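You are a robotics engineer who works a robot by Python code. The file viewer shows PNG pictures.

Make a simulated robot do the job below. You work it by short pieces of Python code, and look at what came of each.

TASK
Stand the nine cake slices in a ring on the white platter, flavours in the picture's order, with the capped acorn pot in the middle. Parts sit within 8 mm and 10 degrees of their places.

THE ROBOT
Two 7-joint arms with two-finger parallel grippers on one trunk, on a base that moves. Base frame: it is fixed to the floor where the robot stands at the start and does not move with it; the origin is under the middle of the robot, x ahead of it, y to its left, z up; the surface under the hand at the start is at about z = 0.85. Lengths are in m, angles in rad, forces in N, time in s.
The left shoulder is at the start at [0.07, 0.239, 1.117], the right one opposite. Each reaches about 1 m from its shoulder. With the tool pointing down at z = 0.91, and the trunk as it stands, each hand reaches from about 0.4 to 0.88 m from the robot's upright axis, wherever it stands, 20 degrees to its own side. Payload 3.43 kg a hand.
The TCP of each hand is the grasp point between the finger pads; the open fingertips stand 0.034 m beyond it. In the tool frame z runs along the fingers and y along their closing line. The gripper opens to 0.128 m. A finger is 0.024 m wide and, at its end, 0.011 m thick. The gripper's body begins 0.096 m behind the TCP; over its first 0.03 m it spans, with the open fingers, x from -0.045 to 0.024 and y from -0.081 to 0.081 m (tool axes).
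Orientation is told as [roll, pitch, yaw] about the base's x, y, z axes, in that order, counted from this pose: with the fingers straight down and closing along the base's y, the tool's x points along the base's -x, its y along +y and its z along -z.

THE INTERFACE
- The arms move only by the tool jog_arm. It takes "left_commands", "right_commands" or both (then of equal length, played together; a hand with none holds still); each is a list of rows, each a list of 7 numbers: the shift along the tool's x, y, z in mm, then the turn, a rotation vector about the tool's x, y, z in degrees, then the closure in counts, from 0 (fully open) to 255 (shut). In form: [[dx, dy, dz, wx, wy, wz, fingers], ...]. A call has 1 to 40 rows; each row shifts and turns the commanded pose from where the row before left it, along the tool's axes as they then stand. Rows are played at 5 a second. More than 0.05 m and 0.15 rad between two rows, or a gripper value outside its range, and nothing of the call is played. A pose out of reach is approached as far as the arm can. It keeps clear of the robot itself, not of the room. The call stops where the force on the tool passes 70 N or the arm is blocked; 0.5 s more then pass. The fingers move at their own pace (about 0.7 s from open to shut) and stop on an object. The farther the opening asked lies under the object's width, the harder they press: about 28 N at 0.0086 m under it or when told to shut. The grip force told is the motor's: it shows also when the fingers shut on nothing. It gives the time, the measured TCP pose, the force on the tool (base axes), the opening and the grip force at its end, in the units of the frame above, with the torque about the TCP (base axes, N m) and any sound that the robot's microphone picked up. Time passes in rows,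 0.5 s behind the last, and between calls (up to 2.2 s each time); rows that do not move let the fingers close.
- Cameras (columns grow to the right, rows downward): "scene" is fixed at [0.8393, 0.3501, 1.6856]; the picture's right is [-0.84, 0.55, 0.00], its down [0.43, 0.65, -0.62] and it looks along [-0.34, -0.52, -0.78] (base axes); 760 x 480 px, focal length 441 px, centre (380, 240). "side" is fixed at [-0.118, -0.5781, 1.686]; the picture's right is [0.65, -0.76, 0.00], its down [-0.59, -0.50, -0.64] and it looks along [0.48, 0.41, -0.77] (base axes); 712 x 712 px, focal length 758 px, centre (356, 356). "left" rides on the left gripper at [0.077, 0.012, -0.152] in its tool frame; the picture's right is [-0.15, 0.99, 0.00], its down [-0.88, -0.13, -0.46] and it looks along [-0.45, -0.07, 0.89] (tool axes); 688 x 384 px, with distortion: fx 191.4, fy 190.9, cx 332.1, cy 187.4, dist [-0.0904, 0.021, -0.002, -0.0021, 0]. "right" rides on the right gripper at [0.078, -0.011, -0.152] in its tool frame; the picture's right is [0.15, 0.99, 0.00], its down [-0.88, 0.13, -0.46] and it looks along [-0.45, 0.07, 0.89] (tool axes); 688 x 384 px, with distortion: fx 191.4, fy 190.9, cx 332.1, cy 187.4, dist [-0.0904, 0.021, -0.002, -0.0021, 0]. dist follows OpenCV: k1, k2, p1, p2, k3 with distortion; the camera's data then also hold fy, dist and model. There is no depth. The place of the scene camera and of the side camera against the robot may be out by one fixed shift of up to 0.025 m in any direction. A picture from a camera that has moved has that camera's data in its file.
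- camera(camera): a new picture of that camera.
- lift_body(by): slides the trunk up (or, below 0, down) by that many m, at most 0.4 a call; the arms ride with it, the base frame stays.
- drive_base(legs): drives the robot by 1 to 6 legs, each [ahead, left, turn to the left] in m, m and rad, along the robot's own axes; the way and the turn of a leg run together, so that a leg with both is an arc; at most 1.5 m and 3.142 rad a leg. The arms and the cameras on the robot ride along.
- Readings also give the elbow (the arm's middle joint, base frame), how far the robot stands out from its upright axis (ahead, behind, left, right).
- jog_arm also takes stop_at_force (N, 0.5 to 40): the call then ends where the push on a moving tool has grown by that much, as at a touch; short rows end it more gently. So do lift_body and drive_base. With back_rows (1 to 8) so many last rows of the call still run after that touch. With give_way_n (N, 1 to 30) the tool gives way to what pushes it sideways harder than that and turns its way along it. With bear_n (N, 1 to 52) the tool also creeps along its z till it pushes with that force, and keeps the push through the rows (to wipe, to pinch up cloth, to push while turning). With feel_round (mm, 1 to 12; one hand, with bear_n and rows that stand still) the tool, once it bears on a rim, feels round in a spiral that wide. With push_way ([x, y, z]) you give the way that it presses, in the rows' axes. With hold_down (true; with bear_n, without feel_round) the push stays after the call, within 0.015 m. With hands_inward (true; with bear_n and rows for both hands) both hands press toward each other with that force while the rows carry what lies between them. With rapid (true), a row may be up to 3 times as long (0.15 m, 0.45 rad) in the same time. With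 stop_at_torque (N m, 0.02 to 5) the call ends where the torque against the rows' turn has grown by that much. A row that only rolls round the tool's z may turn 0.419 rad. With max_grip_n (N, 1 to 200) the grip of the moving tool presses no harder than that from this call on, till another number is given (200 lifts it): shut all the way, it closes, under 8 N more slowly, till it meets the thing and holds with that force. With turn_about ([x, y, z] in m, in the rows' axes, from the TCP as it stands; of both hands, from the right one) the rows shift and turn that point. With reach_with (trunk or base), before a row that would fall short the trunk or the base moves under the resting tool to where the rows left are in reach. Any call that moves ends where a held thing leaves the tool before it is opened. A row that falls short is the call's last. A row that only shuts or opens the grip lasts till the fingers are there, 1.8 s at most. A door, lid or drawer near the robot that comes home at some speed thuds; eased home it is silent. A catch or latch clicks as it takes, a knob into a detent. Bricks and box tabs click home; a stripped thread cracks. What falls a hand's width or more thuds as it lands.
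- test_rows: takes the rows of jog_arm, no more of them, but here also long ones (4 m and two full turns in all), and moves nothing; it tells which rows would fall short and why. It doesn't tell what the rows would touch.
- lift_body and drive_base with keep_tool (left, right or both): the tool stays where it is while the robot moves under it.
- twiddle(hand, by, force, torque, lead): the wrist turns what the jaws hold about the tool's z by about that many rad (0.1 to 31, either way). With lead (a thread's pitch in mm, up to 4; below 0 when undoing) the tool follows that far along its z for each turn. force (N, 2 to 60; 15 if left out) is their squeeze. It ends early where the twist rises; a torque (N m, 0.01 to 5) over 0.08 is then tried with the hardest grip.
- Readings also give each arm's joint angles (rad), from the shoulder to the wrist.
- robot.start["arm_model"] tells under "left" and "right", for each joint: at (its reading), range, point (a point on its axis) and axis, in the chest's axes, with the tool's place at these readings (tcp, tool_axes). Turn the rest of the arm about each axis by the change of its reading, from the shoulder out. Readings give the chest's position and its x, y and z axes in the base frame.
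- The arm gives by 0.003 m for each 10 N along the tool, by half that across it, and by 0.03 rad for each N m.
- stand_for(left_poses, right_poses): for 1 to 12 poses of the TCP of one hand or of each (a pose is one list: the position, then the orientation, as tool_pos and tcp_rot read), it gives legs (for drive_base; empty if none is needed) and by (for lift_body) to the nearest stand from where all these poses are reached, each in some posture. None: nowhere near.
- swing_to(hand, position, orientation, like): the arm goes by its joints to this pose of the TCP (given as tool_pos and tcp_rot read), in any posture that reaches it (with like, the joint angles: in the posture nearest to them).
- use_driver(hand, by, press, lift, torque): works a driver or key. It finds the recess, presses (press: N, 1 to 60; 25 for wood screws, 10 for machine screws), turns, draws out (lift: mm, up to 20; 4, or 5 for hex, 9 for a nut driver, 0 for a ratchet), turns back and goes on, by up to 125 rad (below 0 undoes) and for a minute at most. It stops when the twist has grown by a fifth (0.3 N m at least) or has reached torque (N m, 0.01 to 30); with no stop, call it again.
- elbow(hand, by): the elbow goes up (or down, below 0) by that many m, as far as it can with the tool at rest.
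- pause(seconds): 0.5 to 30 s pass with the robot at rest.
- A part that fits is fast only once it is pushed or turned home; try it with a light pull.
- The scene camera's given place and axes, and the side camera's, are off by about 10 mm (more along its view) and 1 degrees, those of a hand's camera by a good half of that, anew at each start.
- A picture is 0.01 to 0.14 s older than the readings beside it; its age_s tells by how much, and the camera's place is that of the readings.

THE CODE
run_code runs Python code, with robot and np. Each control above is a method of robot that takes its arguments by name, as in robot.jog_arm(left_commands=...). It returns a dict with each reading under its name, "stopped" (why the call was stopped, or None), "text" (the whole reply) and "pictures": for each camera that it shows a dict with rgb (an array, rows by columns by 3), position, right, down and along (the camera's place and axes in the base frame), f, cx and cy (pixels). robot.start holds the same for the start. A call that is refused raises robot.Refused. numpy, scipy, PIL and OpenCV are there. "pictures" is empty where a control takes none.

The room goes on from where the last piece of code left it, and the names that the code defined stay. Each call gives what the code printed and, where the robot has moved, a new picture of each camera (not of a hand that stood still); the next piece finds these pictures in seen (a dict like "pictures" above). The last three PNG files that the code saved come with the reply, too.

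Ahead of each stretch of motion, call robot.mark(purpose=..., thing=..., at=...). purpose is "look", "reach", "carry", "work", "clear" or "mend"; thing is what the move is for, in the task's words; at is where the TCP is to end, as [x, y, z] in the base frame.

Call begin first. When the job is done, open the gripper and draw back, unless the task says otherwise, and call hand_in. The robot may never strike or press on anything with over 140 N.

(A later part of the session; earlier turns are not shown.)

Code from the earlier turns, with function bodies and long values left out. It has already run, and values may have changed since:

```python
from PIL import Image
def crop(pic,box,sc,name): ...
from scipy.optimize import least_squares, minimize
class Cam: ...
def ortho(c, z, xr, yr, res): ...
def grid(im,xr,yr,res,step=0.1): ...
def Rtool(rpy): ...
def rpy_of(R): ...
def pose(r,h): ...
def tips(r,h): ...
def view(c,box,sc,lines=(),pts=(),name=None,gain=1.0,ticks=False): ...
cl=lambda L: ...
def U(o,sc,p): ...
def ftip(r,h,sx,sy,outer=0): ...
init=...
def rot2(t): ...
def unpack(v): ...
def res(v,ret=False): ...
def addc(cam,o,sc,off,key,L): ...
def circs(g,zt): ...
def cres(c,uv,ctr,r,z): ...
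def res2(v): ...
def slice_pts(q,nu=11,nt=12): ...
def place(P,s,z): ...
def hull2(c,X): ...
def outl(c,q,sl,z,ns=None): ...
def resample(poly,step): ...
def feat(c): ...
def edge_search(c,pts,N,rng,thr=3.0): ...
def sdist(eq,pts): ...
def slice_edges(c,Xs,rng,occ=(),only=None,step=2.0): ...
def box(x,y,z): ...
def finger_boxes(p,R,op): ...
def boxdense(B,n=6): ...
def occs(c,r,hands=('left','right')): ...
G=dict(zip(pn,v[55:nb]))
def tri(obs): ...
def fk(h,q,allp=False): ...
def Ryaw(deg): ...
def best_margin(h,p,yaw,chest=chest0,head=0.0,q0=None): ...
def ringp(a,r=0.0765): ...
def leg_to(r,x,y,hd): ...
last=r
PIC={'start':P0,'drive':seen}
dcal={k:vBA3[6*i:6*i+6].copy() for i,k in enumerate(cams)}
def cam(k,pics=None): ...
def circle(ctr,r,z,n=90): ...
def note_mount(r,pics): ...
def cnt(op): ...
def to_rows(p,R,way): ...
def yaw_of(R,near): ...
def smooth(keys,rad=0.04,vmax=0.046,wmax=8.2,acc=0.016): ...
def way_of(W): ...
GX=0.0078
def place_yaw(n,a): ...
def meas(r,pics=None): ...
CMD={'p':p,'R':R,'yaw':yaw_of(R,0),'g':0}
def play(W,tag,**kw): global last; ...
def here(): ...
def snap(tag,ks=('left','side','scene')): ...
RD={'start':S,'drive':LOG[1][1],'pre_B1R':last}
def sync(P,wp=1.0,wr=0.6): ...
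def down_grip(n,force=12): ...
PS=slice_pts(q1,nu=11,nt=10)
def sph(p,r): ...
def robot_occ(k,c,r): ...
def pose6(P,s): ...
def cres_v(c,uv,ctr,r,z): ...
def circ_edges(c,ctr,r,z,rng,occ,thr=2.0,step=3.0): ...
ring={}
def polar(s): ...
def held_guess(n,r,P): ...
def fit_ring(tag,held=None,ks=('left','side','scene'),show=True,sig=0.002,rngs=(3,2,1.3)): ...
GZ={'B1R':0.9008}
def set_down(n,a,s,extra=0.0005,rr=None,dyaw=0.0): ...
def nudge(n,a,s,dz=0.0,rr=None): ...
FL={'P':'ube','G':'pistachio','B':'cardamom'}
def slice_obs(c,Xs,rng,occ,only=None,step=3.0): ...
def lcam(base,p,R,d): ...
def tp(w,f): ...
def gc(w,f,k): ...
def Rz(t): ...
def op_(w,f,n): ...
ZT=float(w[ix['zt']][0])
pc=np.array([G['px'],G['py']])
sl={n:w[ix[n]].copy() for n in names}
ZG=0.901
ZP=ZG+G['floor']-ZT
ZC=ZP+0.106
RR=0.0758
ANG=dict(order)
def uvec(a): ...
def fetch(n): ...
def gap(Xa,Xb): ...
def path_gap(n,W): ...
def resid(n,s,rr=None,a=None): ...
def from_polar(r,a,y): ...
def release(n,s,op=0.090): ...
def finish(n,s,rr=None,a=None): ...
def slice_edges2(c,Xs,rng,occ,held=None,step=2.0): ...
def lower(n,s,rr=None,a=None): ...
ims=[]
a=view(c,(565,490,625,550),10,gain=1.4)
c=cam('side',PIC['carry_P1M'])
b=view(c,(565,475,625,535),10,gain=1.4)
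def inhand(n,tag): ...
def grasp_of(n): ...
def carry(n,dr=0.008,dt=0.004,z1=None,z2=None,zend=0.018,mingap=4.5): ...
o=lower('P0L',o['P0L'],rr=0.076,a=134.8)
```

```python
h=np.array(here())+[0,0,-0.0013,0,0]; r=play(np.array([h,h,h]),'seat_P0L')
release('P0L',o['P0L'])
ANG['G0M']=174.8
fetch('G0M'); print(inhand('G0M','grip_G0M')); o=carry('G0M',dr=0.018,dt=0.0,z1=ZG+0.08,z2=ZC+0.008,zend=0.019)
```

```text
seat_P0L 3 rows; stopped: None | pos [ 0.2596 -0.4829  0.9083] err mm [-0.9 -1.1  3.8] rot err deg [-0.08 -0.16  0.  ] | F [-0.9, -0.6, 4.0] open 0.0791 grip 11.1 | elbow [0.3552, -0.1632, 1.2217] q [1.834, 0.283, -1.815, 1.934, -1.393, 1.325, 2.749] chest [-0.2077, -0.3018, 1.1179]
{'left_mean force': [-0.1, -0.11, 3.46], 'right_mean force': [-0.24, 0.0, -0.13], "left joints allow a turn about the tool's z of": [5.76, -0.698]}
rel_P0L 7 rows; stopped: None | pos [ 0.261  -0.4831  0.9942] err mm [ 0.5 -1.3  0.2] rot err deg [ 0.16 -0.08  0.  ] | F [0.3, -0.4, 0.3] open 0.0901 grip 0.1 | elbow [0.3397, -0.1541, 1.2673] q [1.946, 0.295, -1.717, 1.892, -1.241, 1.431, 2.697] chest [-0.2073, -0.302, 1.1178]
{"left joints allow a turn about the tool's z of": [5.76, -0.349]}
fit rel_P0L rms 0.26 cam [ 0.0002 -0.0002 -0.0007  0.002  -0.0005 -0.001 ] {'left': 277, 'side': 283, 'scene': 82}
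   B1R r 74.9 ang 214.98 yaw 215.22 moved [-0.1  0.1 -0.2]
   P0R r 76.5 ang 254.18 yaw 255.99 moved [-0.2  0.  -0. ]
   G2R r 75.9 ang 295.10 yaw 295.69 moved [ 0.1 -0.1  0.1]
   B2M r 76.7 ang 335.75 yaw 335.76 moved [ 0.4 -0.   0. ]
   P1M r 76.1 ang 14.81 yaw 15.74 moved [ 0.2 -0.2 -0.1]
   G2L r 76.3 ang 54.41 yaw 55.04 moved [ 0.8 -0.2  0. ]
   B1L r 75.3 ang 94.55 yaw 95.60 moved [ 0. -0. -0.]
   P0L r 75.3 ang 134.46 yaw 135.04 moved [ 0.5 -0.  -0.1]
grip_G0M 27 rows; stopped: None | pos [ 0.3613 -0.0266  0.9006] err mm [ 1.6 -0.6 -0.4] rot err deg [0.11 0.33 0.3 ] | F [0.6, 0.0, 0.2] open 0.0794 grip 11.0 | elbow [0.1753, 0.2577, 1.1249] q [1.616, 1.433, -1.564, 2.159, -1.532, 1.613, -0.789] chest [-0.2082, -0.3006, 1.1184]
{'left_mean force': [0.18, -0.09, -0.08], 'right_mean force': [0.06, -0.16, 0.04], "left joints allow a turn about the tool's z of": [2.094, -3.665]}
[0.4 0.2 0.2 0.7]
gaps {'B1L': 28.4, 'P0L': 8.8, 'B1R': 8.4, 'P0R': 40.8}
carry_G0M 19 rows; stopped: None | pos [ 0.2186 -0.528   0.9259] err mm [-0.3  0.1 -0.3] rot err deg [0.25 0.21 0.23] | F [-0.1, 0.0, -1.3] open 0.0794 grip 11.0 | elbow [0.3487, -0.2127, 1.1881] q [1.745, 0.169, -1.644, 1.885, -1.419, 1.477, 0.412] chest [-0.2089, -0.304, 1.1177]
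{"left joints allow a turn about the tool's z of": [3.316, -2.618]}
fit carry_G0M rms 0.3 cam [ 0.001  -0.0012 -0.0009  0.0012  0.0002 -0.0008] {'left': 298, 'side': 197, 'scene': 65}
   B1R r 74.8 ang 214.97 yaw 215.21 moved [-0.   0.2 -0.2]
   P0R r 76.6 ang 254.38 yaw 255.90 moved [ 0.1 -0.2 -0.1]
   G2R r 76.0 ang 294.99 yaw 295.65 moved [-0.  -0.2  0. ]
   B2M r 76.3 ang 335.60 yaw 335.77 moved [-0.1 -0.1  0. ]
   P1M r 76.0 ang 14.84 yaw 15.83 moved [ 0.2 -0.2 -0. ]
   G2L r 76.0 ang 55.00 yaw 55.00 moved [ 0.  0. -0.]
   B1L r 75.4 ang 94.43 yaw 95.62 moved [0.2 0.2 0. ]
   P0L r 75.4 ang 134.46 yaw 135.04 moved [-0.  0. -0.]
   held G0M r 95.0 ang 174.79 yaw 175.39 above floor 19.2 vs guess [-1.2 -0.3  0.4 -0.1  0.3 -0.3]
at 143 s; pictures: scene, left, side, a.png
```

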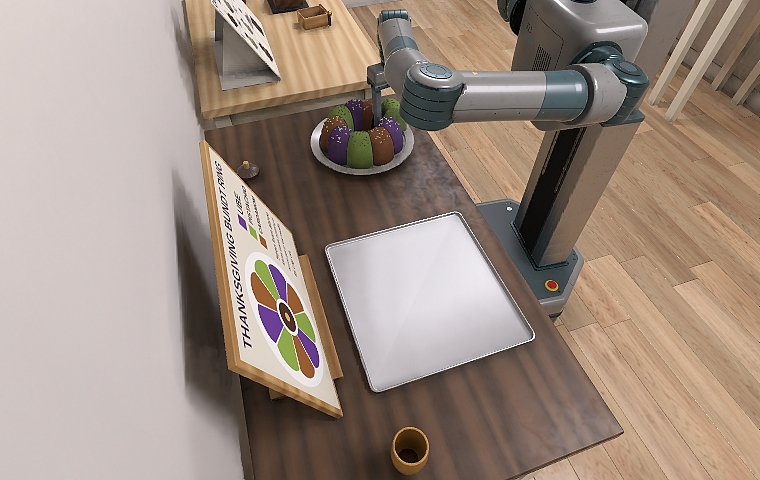

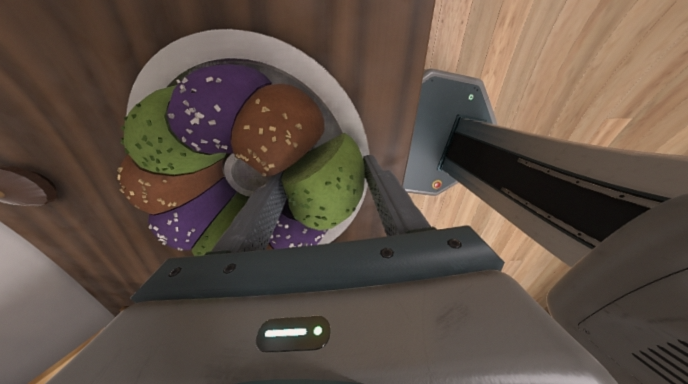

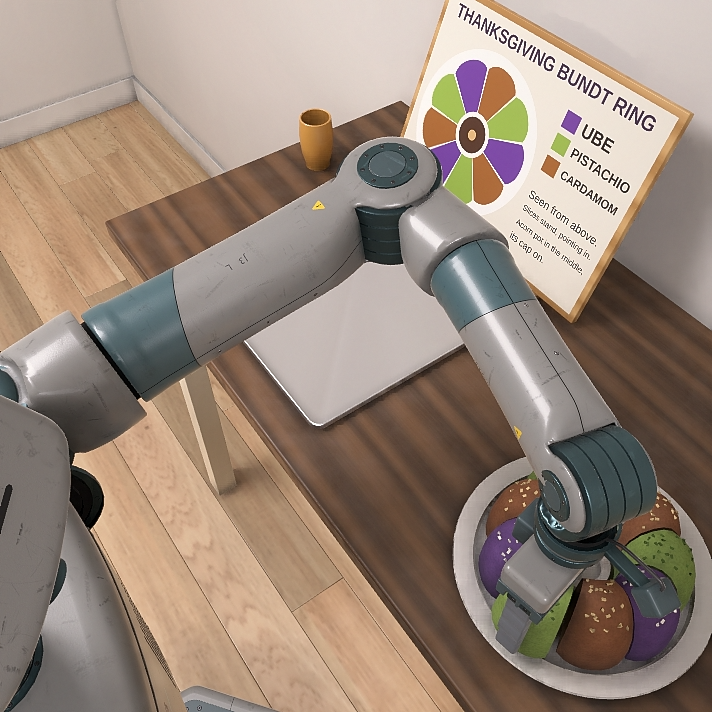

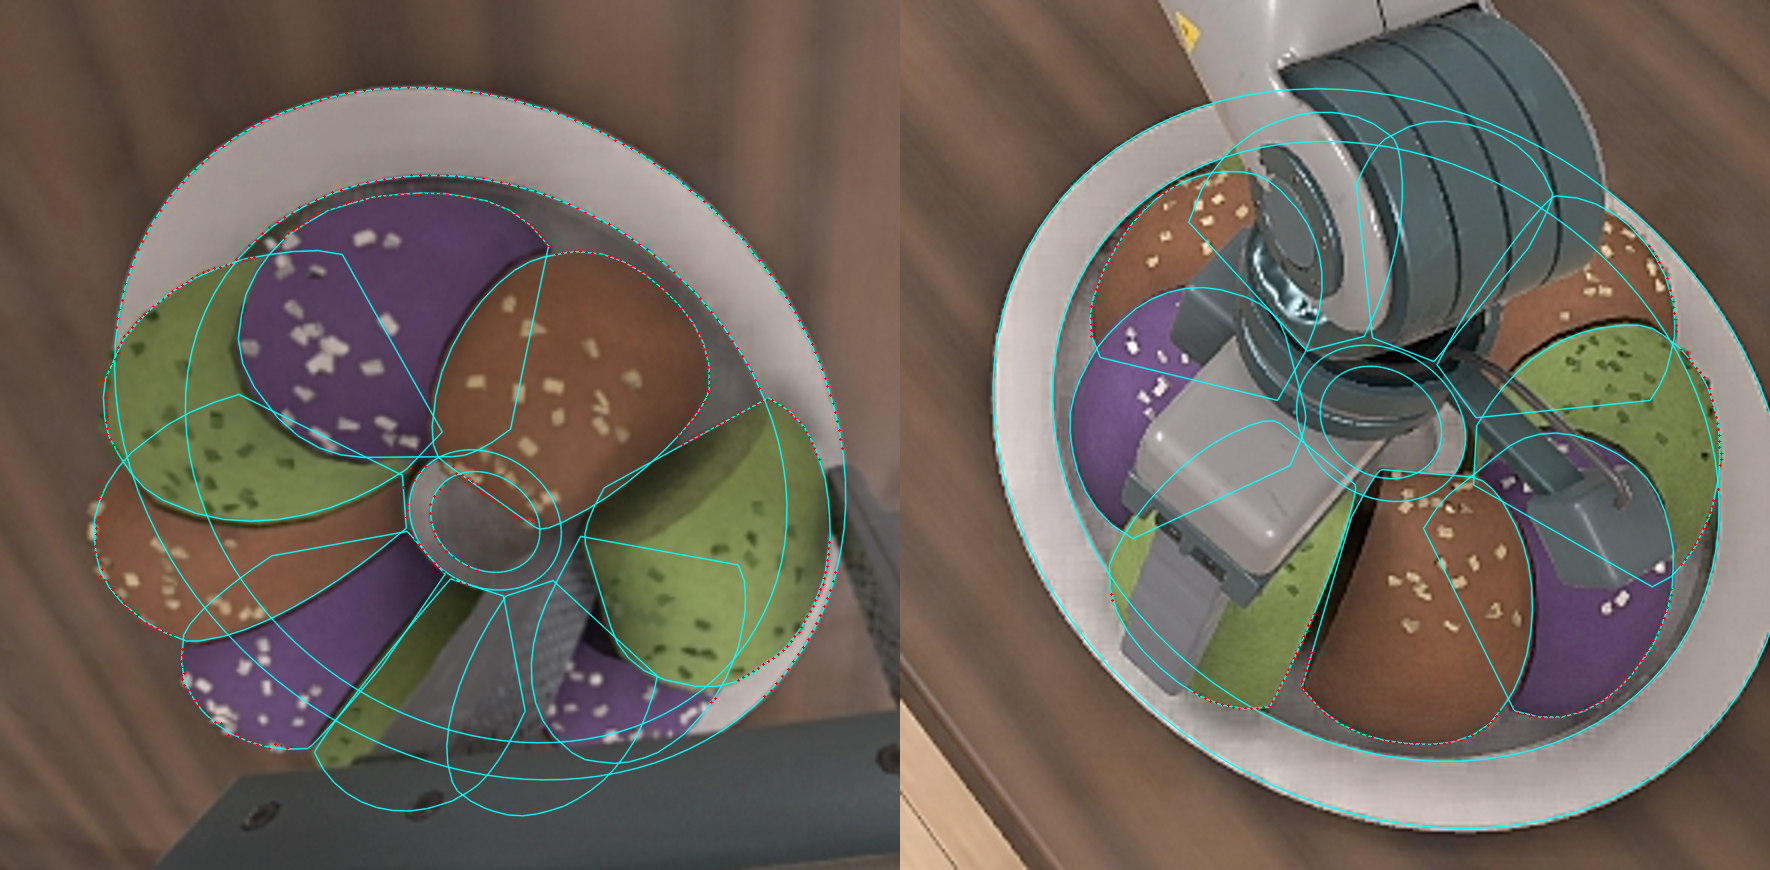

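```python
o=lower('G0M',o['G0M'],rr=0.0756,a=174.75)
```

```text
in_G0M 6 rows; stopped: None | pos [ 0.2378 -0.5303  0.9108] err mm [-0.4 -0.8 -0.7] rot err deg [ 0.22 -0.08  0.24] | F [0.5, -0.7, -0.5] open 0.0794 grip 11.6 | elbow [0.3525, -0.2094, 1.1808] q [1.721, 0.18, -1.662, 1.85, -1.449, 1.471, 0.354] chest [-0.2087, -0.304, 1.1176]
{"left joints allow a turn about the tool's z of": [3.316, -3.316]}
fit in_G0M rms 0.4 cam [ 0.0009  0.0006 -0.0009 -0.0007  0.0012 -0.0005] {'left': 242, 'side': 170, 'scene': 59}
   B1R r 74.9 ang 215.04 yaw 215.23 moved [-0.1  0.  -0.2]
   P0R r 76.7 ang 254.30 yaw 255.74 moved [-0.  -0.2 -0.3]
   G2R r 76.0 ang 295.07 yaw 295.68 moved [ 0.1 -0.2  0.1]
   B2M r 76.1 ang 335.74 yaw 335.76 moved [-0.2  0.2  0. ]
   P1M r 75.9 ang 14.90 yaw 15.84 moved [ 0.  -0.1  0. ]
   G2L r 76.0 ang 54.98 yaw 55.00 moved [ 0. -0. -0.]
   B1L r 76.2 ang 92.57 yaw 95.63 moved [2.6 1.1 0. ]
   P0L r 75.5 ang 134.53 yaw 135.04 moved [-0.1  0.  -0. ]
   held G0M r 76.2 ang 174.37 yaw 174.93 above floor 8.4 vs guess [-1.4  1.2  0.6  3.5 -0.  -1.9]
 residual [ 0.5 -0.6] -0.18 8.4
down_G0M 5 rows; stopped: stopped in row 4 (left hand): the force on the tool changed by as much as was asked; the commanded pose now lies on the row's line, as far along as the tool got | pos [ 0.2386 -0.5294  0.9065] err mm [0.2 0.4 3.7] rot err deg [0.09 0.28 0.44] | F [0.5, 0.3, -0.8] open 0.0794 grip 10.8 | elbow [0.3519, -0.211, 1.1722] q [1.712, 0.183, -1.665, 1.847, -1.454, 1.466, 0.351] chest [-0.2089, -0.304, 1.1176]
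{"left joints allow a turn about the tool's z of": [3.316, -2.618], 'stopped in row 4 (left hand)': "the force on the tool changed by as much as was asked; the commanded pose now lies on the row's line, as far along as the tool got"}
fit down_G0M rms 0.35 cam [-0.0002  0.0006 -0.0006  0.0007  0.0004  0.0002] {'left': 241, 'side': 174, 'scene': 59}
   B1R r 74.9 ang 215.07 yaw 215.08 moved [-0.  -0.  -0.3]
   P0R r 76.7 ang 254.35 yaw 255.76 moved [ 0.  -0.2 -0.2]
   G2R r 75.9 ang 294.91 yaw 295.69 moved [-0.2 -0.2  0.1]
   B2M r 76.6 ang 335.43 yaw 335.78 moved [ 0.1 -0.4  0. ]
   P1M r 75.9 ang 15.00 yaw 15.83 moved [-0.  0. -0.]
   G2L r 76.0 ang 54.99 yaw 55.00 moved [ 0. -0. -0.]
   B1L r 76.1 ang 92.79 yaw 95.63 moved [2.3 1.  0. ]
   P0L r 75.5 ang 134.55 yaw 135.04 moved [-0.2  0.  -0. ]
   held G0M r 74.8 ang 174.03 yaw 174.81 above floor 0.2 vs guess [-0.3  0.5  0.3  0.5 -0.  -0.1]
at 146 s; pictures: scene, left, side, a.png
```

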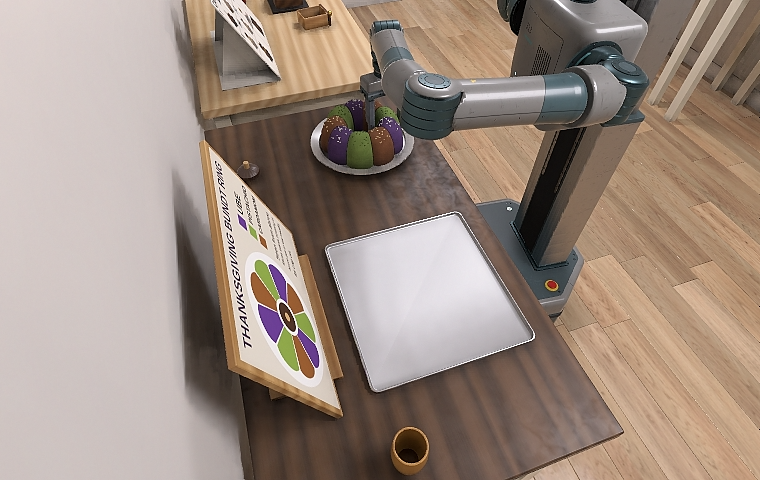

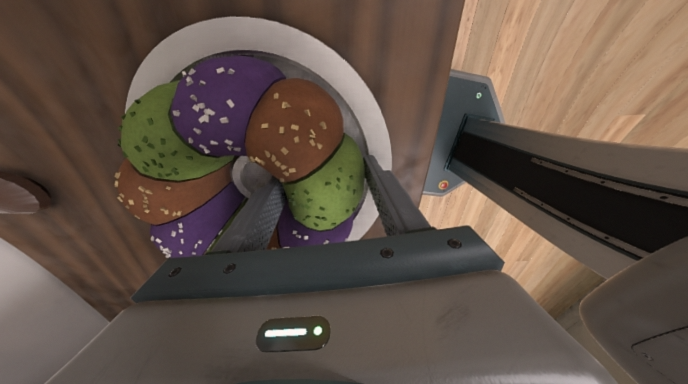

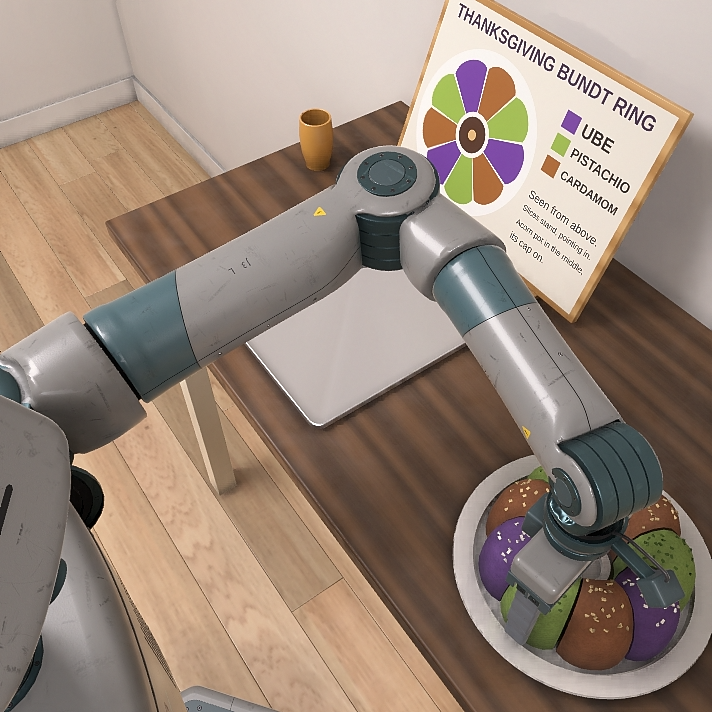

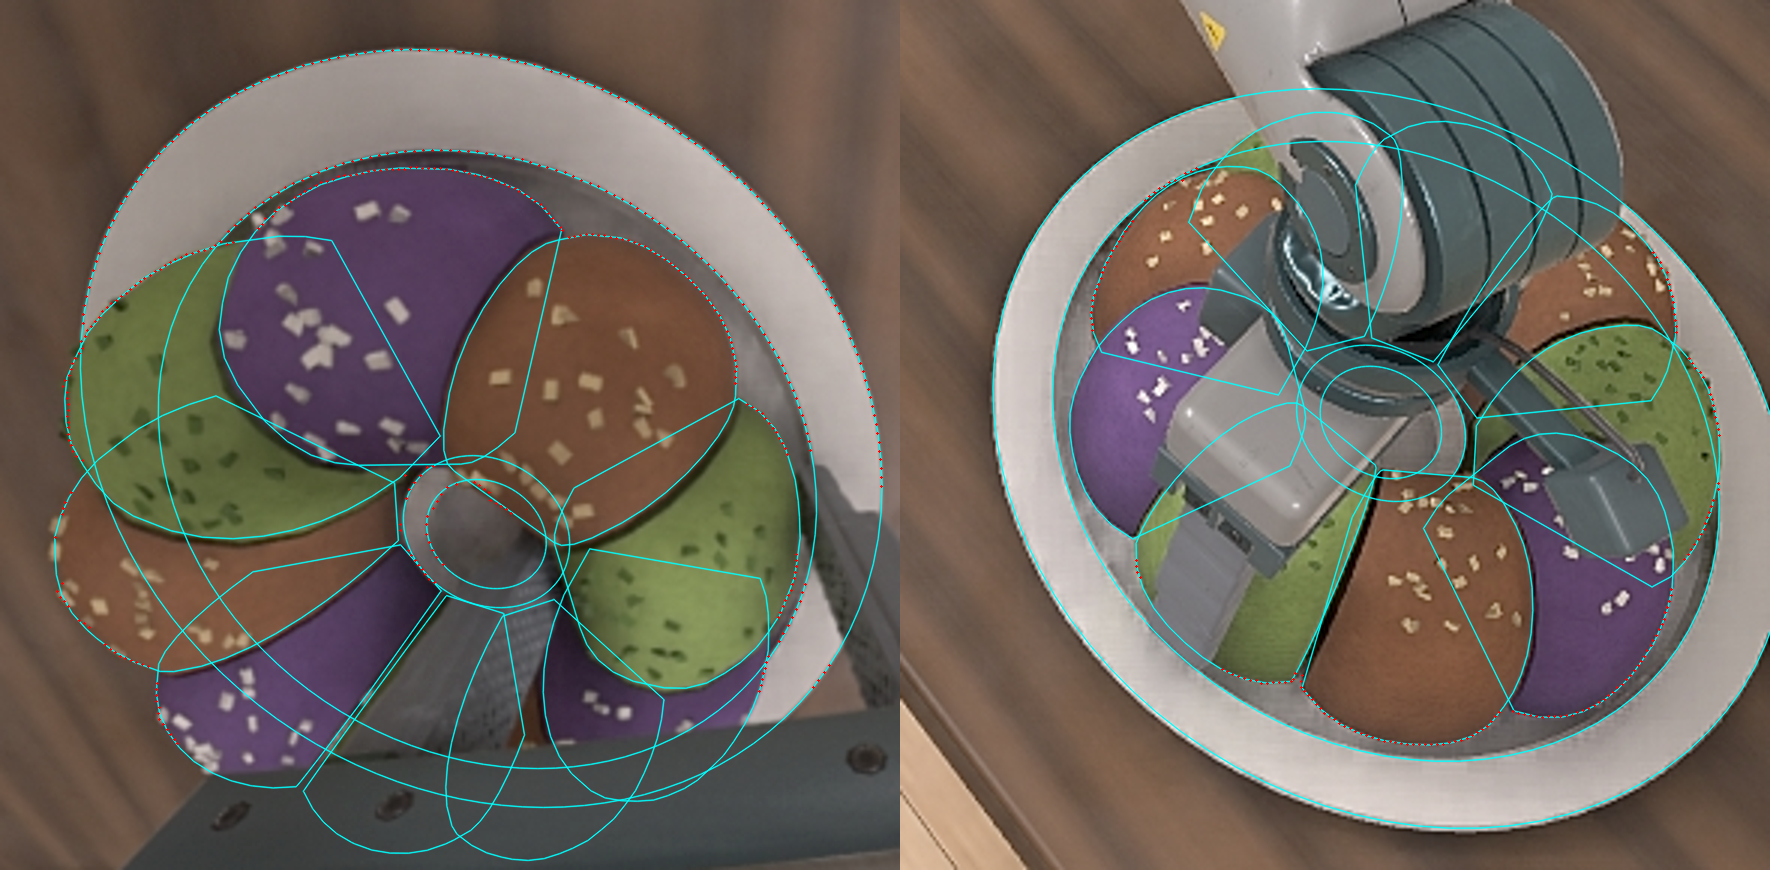

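```python
sync(PIC['down_G0M'],wr=0.3)
h=np.array(here()); g_=cnt(0.090); top=h.copy(); top[2]=1.03; top[4]=g_; h[4]=g_
robot.mark(purpose='clear',thing='pistachio cake slice',at=[float(x) for x in top[:3]])
r=play(np.vstack([h,smooth([h,top],vmax=0.03,acc=0.006)]),'rel_G0M'); ring['G0M']=o['G0M'][:3].copy(); snap('rel_G0M'); o=fit_ring('rel_G0M',sig=0.001,rngs=(2,1.3)); ring['G0M']=o['G0M']
xr=(-0.6,0.6);yr=(-1.0,0.5)
ims=[grid(ortho(cam(k,PIC[t]),0.0,xr,yr,0.002),xr,yr,0.002,0.1) for k,t in (('right','drive'),('left','rel_B1R'))]
Image.fromarray(np.hstack(ims)).save('b.png')
```

```text
sync mm [-0.2  0.5  3.4] deg [0.08 0.27 0.44]
rel_G0M 8 rows; stopped: None | pos [ 0.2391 -0.5277  1.0295] err mm [ 0.9  1.6 -0.5] rot err deg [0.06 0.05 0.26] | F [0.3, -0.4, 1.1] open 0.0905 grip 0.0 | elbow [0.3404, -0.2036, 1.248] q [1.869, 0.188, -1.525, 1.782, -1.265, 1.604, 0.307] chest [-0.209, -0.3039, 1.1177]
{"left joints allow a turn about the tool's z of": [3.316, -3.491]}
fit rel_G0M rms 0.25 cam [ 0.0009  0.     -0.      0.0001  0.002   0.0002] {'left': 209, 'side': 210, 'scene': 71}
   B1R r 74.9 ang 215.11 yaw 215.39 moved [ 0.  0. -0.]
   P0R r 76.5 ang 254.24 yaw 255.93 moved [-0.1  0.  -0.1]
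   G2R r 76.0 ang 295.18 yaw 295.72 moved [ 0.2 -0.1  0.1]
   B2M r 76.4 ang 335.53 yaw 335.78 moved [ 0.  -0.2  0. ]
   P1M r 75.0 ang 14.97 yaw 15.78 moved [-0.8 -0.2 -0.1]
   G2L r 75.7 ang 54.98 yaw 54.98 moved [-0.1 -0.2 -0. ]
   B1L r 75.3 ang 94.52 yaw 95.58 moved [ 0.  0. -0.]
   P0L r 75.5 ang 134.39 yaw 135.02 moved [-0.   0.2 -0. ]
   G0M r 74.6 ang 173.80 yaw 174.98 moved [0.2 0.3 0.2]
at 148 s; pictures: scene, left, side, a.png, b.png
```

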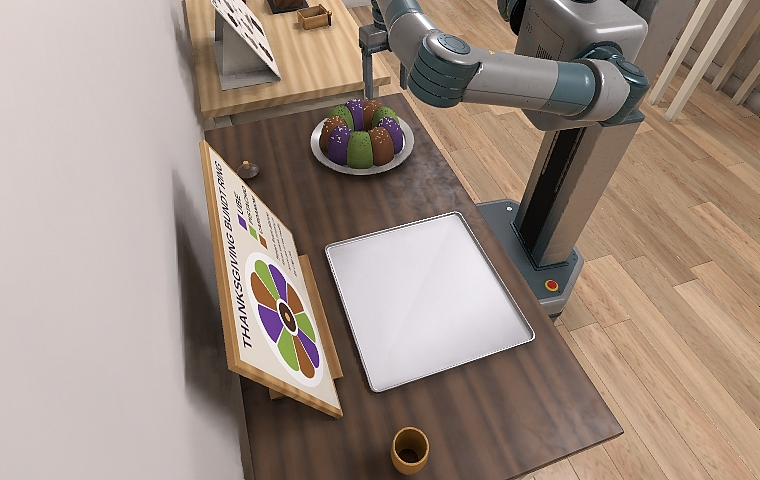

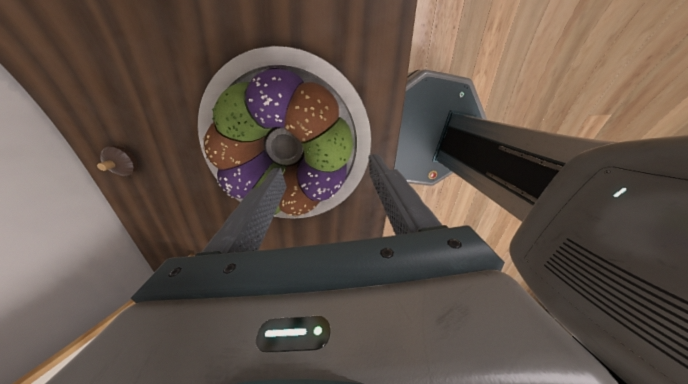

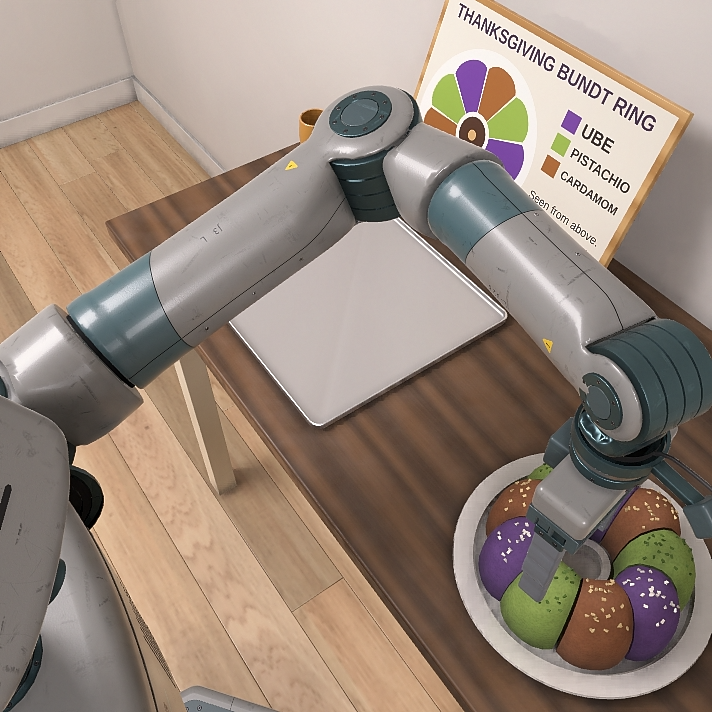

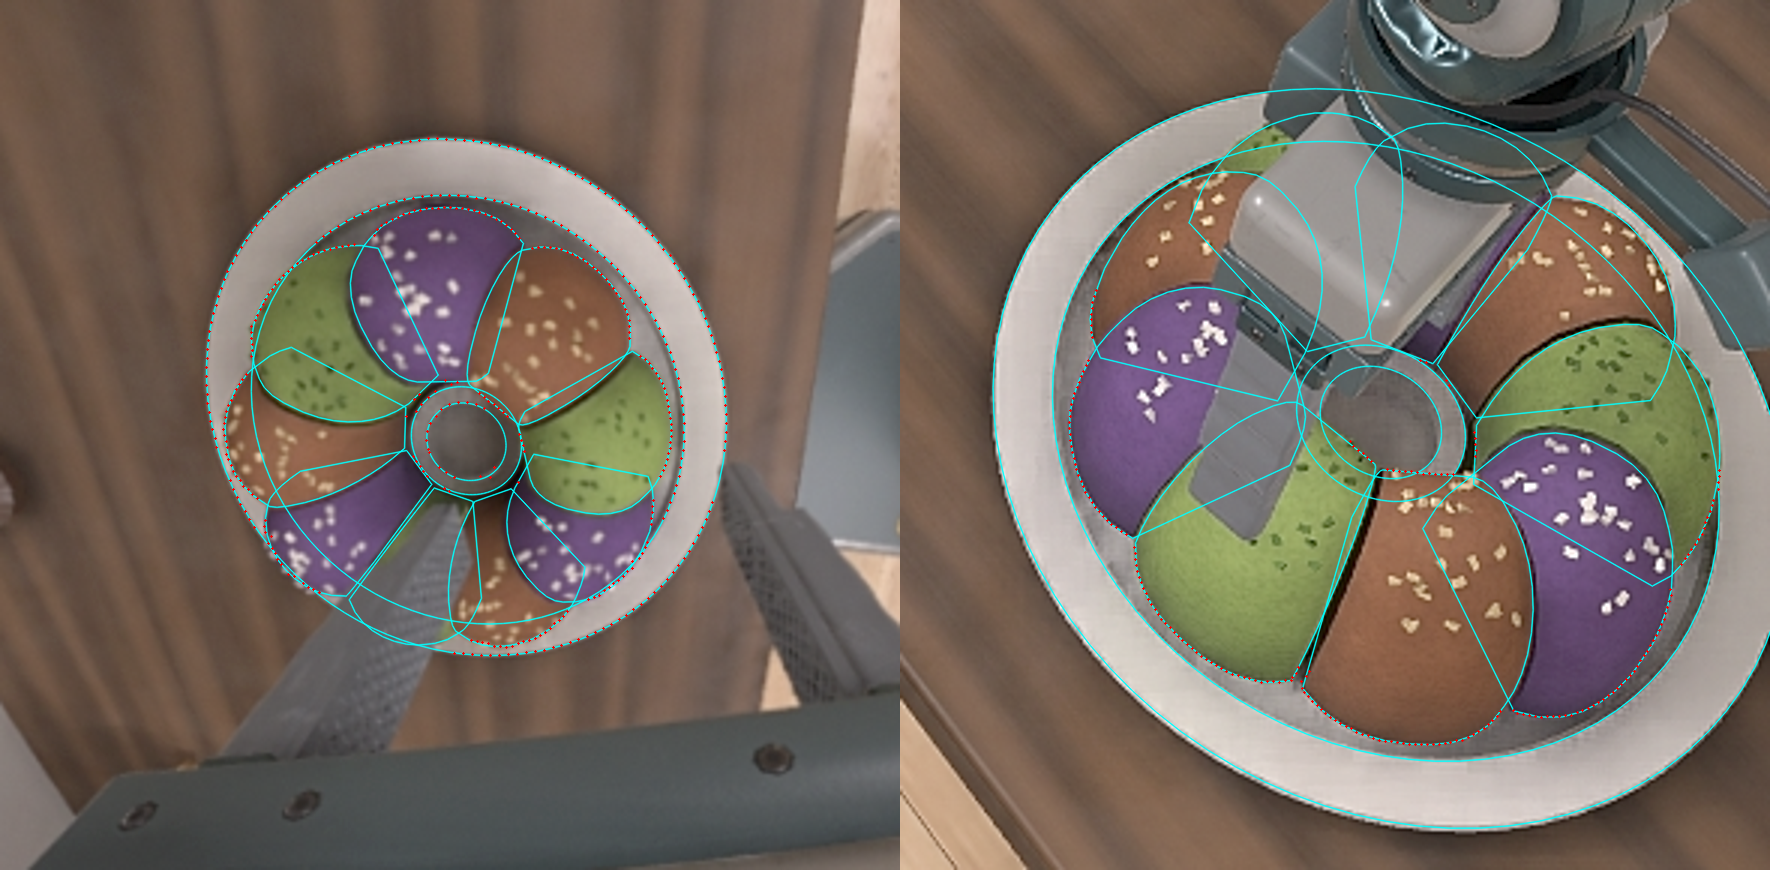

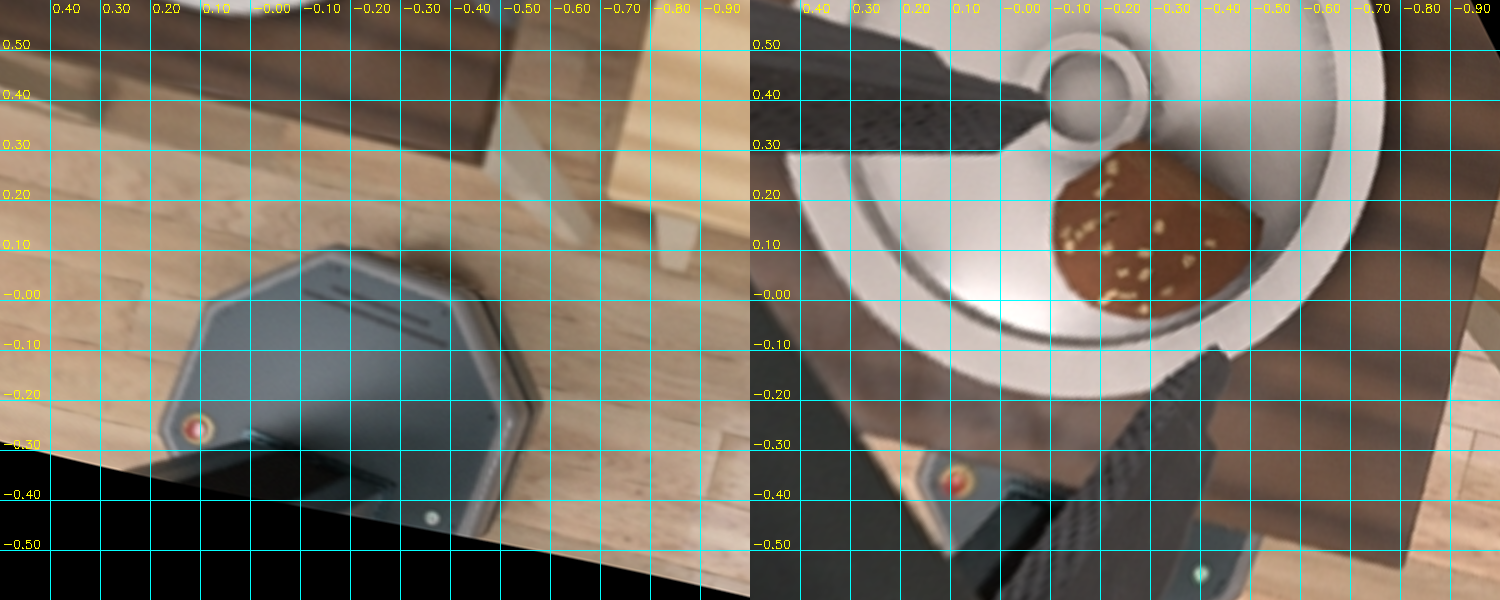

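```python
def pot_pts(q,n=48):
    r0,rm,zm,r1,H=q[:5]; z=np.linspace(0,H,16)
    r=np.where(z<zm,rm-(rm-r0)*((zm-z)/zm)**2,rm-(rm-r1)*((z-zm)/(H-zm))**2); t=np.linspace(0,2*np.pi,n,endpoint=False)
    return np.stack([r[:,None]*np.cos(t),r[:,None]*np.sin(t),z[:,None]+0*t],-1)
views=[cam('side',PIC['start']),cam('scene',PIC['start']),cam('side',PIC['down_G0M']),cam('scene',PIC['down_G0M'])]
v=np.array([0.681,0.202,0.851,0.0205,0.0295,0.06,0.0268,0.093]); v0=v.copy(); sg=np.array([.005,.005,.002,.003,.003,.02,.003,.005])
for rng in (3,2,1.2):
    X=pot_pts(v[3:])+v[:3]; E=[slice_edges2(c,{'p':X},rng,[],step=1.0)['p'] for c in views]
    v=least_squares(lambda v:np.concatenate([(v-v0)/sg]+[sdist(hull2(c,pot_pts(v[3:])+v[:3])[1],e)/0.5 for c,e in zip(views,E)]),v,loss='soft_l1',x_scale=sg).x
print('pot',v); POT=v.copy(); X=pot_pts(v[3:])+v[:3]
L=lambda c:[cl(hull2(c,X)[2]),cl(X[-1])]
c3=cam('left',PIC['start'])
Image.fromarray(np.hstack([view(views[0],(276,100,356,180),6,L(views[0])),view(views[1],(380,420,440,480),8,L(views[1])),view(c3,(420,150,480,210),8,L(c3))])).save('a.png')
ims=[]
for t in ['carry_B2M','in_B2M','down_B2M','carry_P1M','rel_B2M','rel_P1M']:
    c=cam('left',PIC[t]); u=c.proj([G['capx'],G['capy'],0.875]); x0,y0=int(u[0]-60),max(0,int(u[1]-50))
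    ims.append(view(c,(x0,y0,x0+120,y0+100),5,[circle((G['capx'],G['capy']),G['cbr'],G['cbz']),circle((G['capx'],G['capy']),0.007,G['knobz'])],gain=1.6)); print(t,(x0,y0))
Image.fromarray(np.vstack([np.hstack(ims[:3]),np.hstack(ims[3:])])).save('b.png')
```

```text
pot [0.6815 0.2028 0.8496 0.0198 0.0285 0.0554 0.0274 0.0923]
carry_B2M (493, 6)
in_B2M (522, 0)
down_B2M (527, 0)
carry_P1M (25, 5)
rel_B2M (442, 8)
rel_P1M (84, 23)
at 148 s; pictures: a.png, b.png
```

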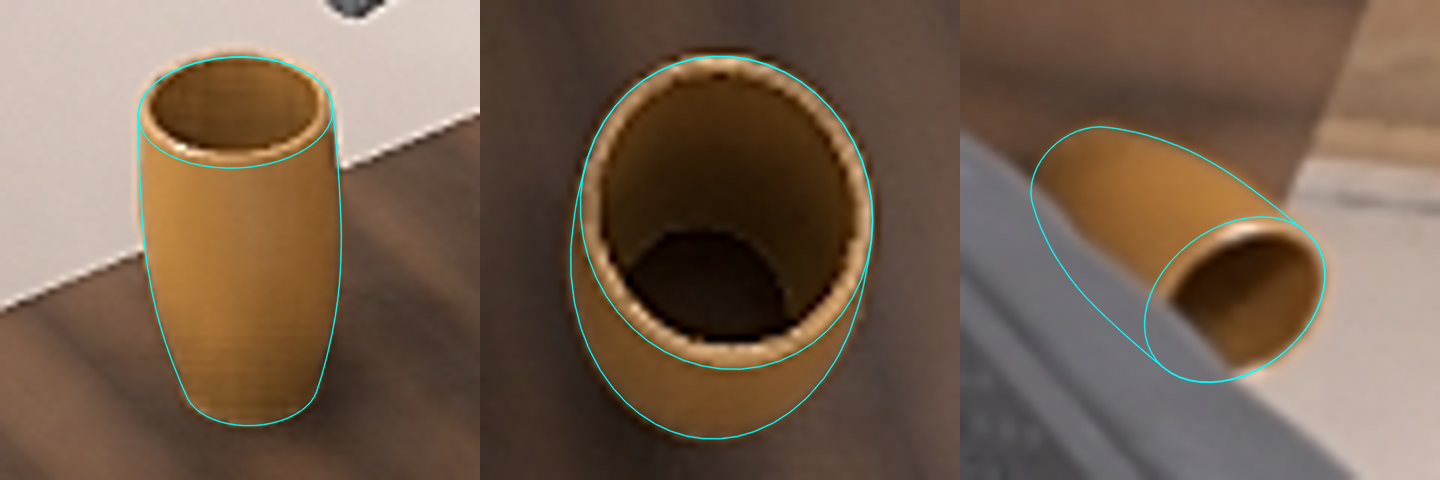

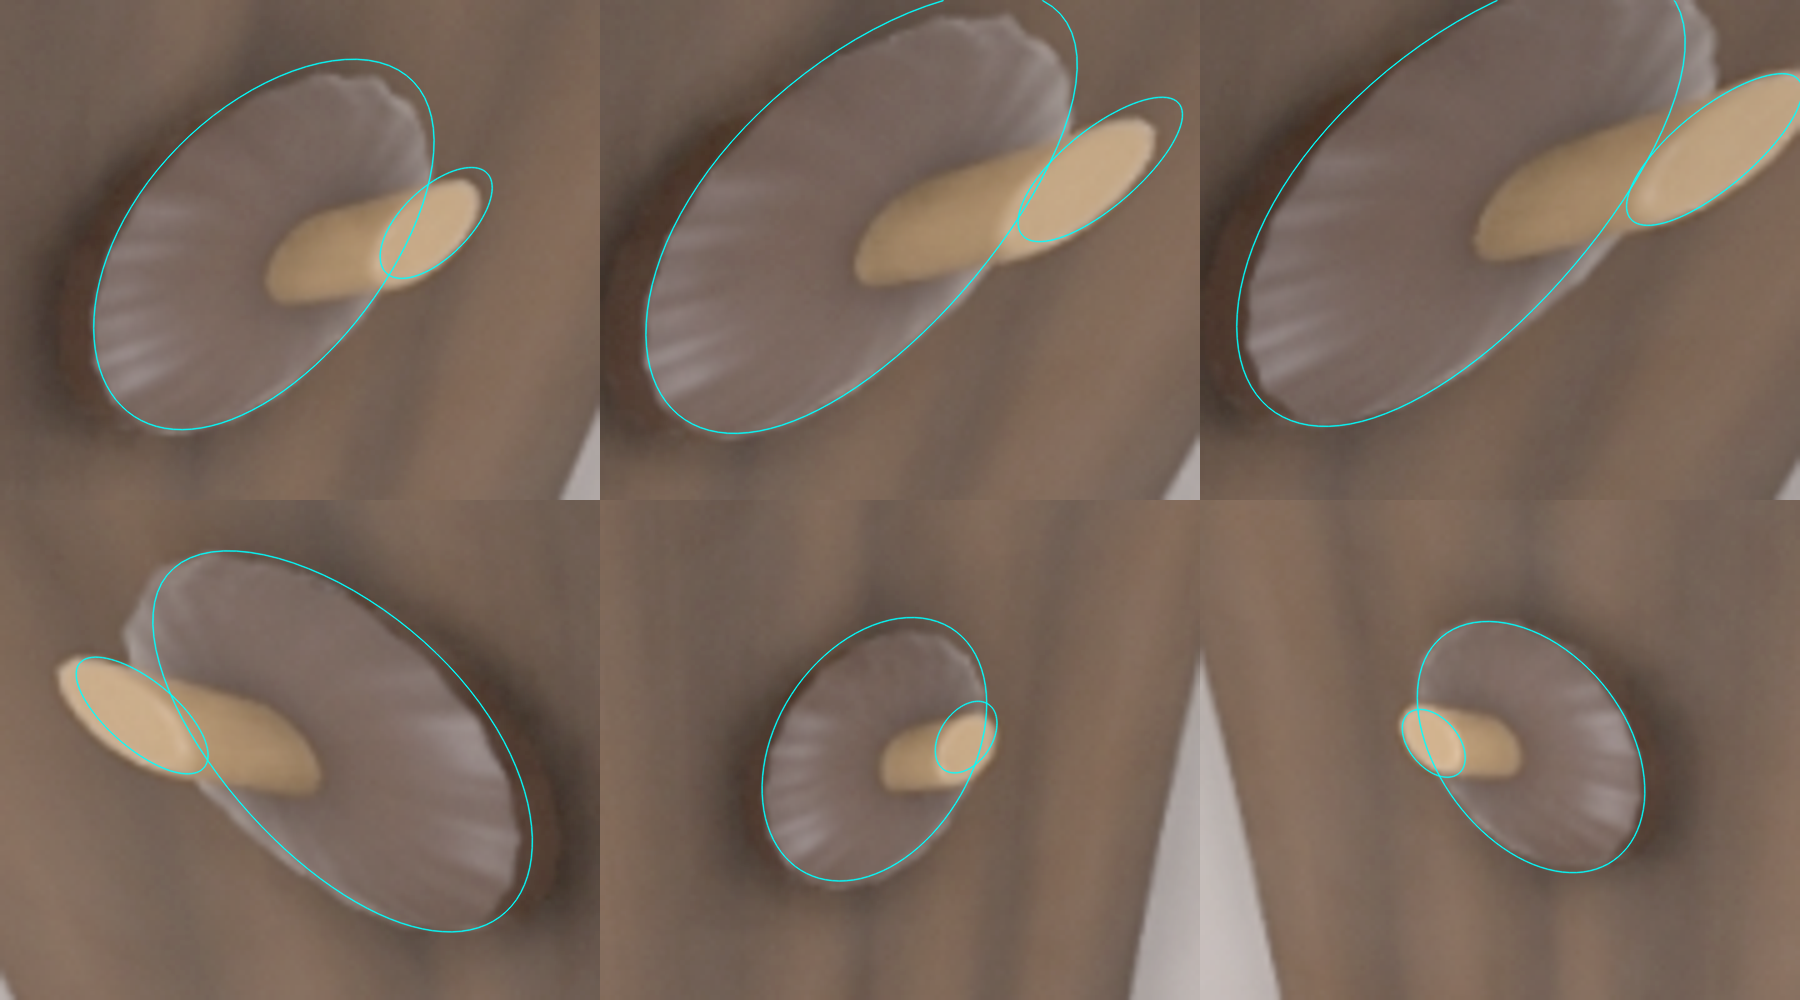

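```python
ZPOT=0.956
robot.mark(purpose='reach',thing='acorn pot',at=[float(POT[0]),float(POT[1]),ZPOT])
b0=np.array(last['robot x, y, heading'])
leg=leg_to(last,-0.04,-0.325,b0[2]); print(leg)
r=robot.drive_base(legs=[leg]); last=r; print(r['text'])
b1=np.array(r['robot x, y, heading']); dR=Rz(b1[2]-b0[2])
CMD['p']=dR@(CMD['p']-np.r_[b0[:2],0])+np.r_[b1[:2],0]; CMD['R']=dR@CMD['R']; CMD['yaw']=yaw_of(CMD['R'],CMD['yaw'])
P=snap('drive2'); sync(P,wp=0.7,wr=0.5); o=fit_ring('drive2',sig=0.0005)
K=np.array([[*POT[:2],1.03,90,0],[*POT[:2],ZPOT,90,0],[*POT[:2],1.02,90,0],[*pc,1.075,90,0],[*pc,0.96,90,0],[*pc,1.02,90,0],[0.63,-0.593,0.99,90,0],[0.63,-0.593,0.91,90,0],[0.63,-0.593,0.99,90,0],[*pc,1.06,90,0]])
print(robot.test_rows(left_commands=to_rows(CMD['p'],CMD['R'],way_of(K)))['text'])
```

```text
[0.16474298890408323, 0.03568876023272746, 0.0]
time_s: 150.4
left_tool_pos: [0.3975, -0.5508, 1.0291]
left_tcp_rot: [0.001, -0.001, 1.476]
left_wrist_force: [-0.5, -0.5, -0.6]
left_torque: [0.01, -0.02, 0.02]
left_opening: 0.0905
left_gripper_force: 0.1
left_joint angles: [1.869, 0.188, -1.525, 1.782, -1.265, 1.604, 0.307]
left_elbow: [0.4973, -0.2262, 1.2448]
right_tool_pos: [0.1781, -0.8806, 1.1806]
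right_tcp_rot: [0.002, 0.001, -0.367]
right_wrist_force: [-0.6, 0.6, 0.1]
right_torque: [0.0, -0.01, -0.01]
right_opening: 0.1283
right_gripper_force: 0.0
right_joint angles: [-0.072, 2.135, 0.489, 1.934, -0.902, 1.691, -2.573]
right_elbow: [-0.1545, -0.9193, 1.3588]
trunk travel left (down, up): [-0.599, 0.341]
robot x, y, heading: [-0.0511, -0.3261, -0.367]
stands out: [0.572, 0.299, 0.341, 0.684]
chest position: [-0.0488, -0.326, 1.1173]
chest axes: [[0.9339, -0.3576, -0.0028], [0.3576, 0.9339, 0.0018], [0.002, -0.0027, 1.0]]
 sync mm [ 3.2  4.6 -0.9] deg [ 0.02 -0.01  0.21]
fit drive2 rms 0.26 cam [-0.0003  0.0004 -0.0002 -0.0006  0.0009  0.    ] {'left': 203, 'side': 350, 'scene': 45}
   B1R r 74.9 ang 215.10 yaw 215.39 moved [-0.1  0.  -0. ]
   P0R r 76.7 ang 254.24 yaw 255.99 moved [-0.1 -0.1 -0. ]
   G2R r 75.9 ang 295.07 yaw 295.63 moved [ 0.  -0.1  0. ]
   B2M r 76.5 ang 335.55 yaw 335.74 moved [ 0.  -0.2 -0. ]
   P1M r 75.8 ang 14.97 yaw 15.85 moved [-0.1 -0.1  0. ]
   G2L r 76.4 ang 54.79 yaw 55.00 moved [0.5 0.2 0. ]
   B1L r 75.4 ang 94.33 yaw 95.62 moved [0.3 0.1 0. ]
   P0L r 75.4 ang 134.40 yaw 135.04 moved [-0.   0.1 -0. ]
   G0M r 74.6 ang 173.84 yaw 174.99 moved [ 0. -0.  0.]
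every row is in reach
at 150 s; pictures: scene, right, left, side, a.png
```

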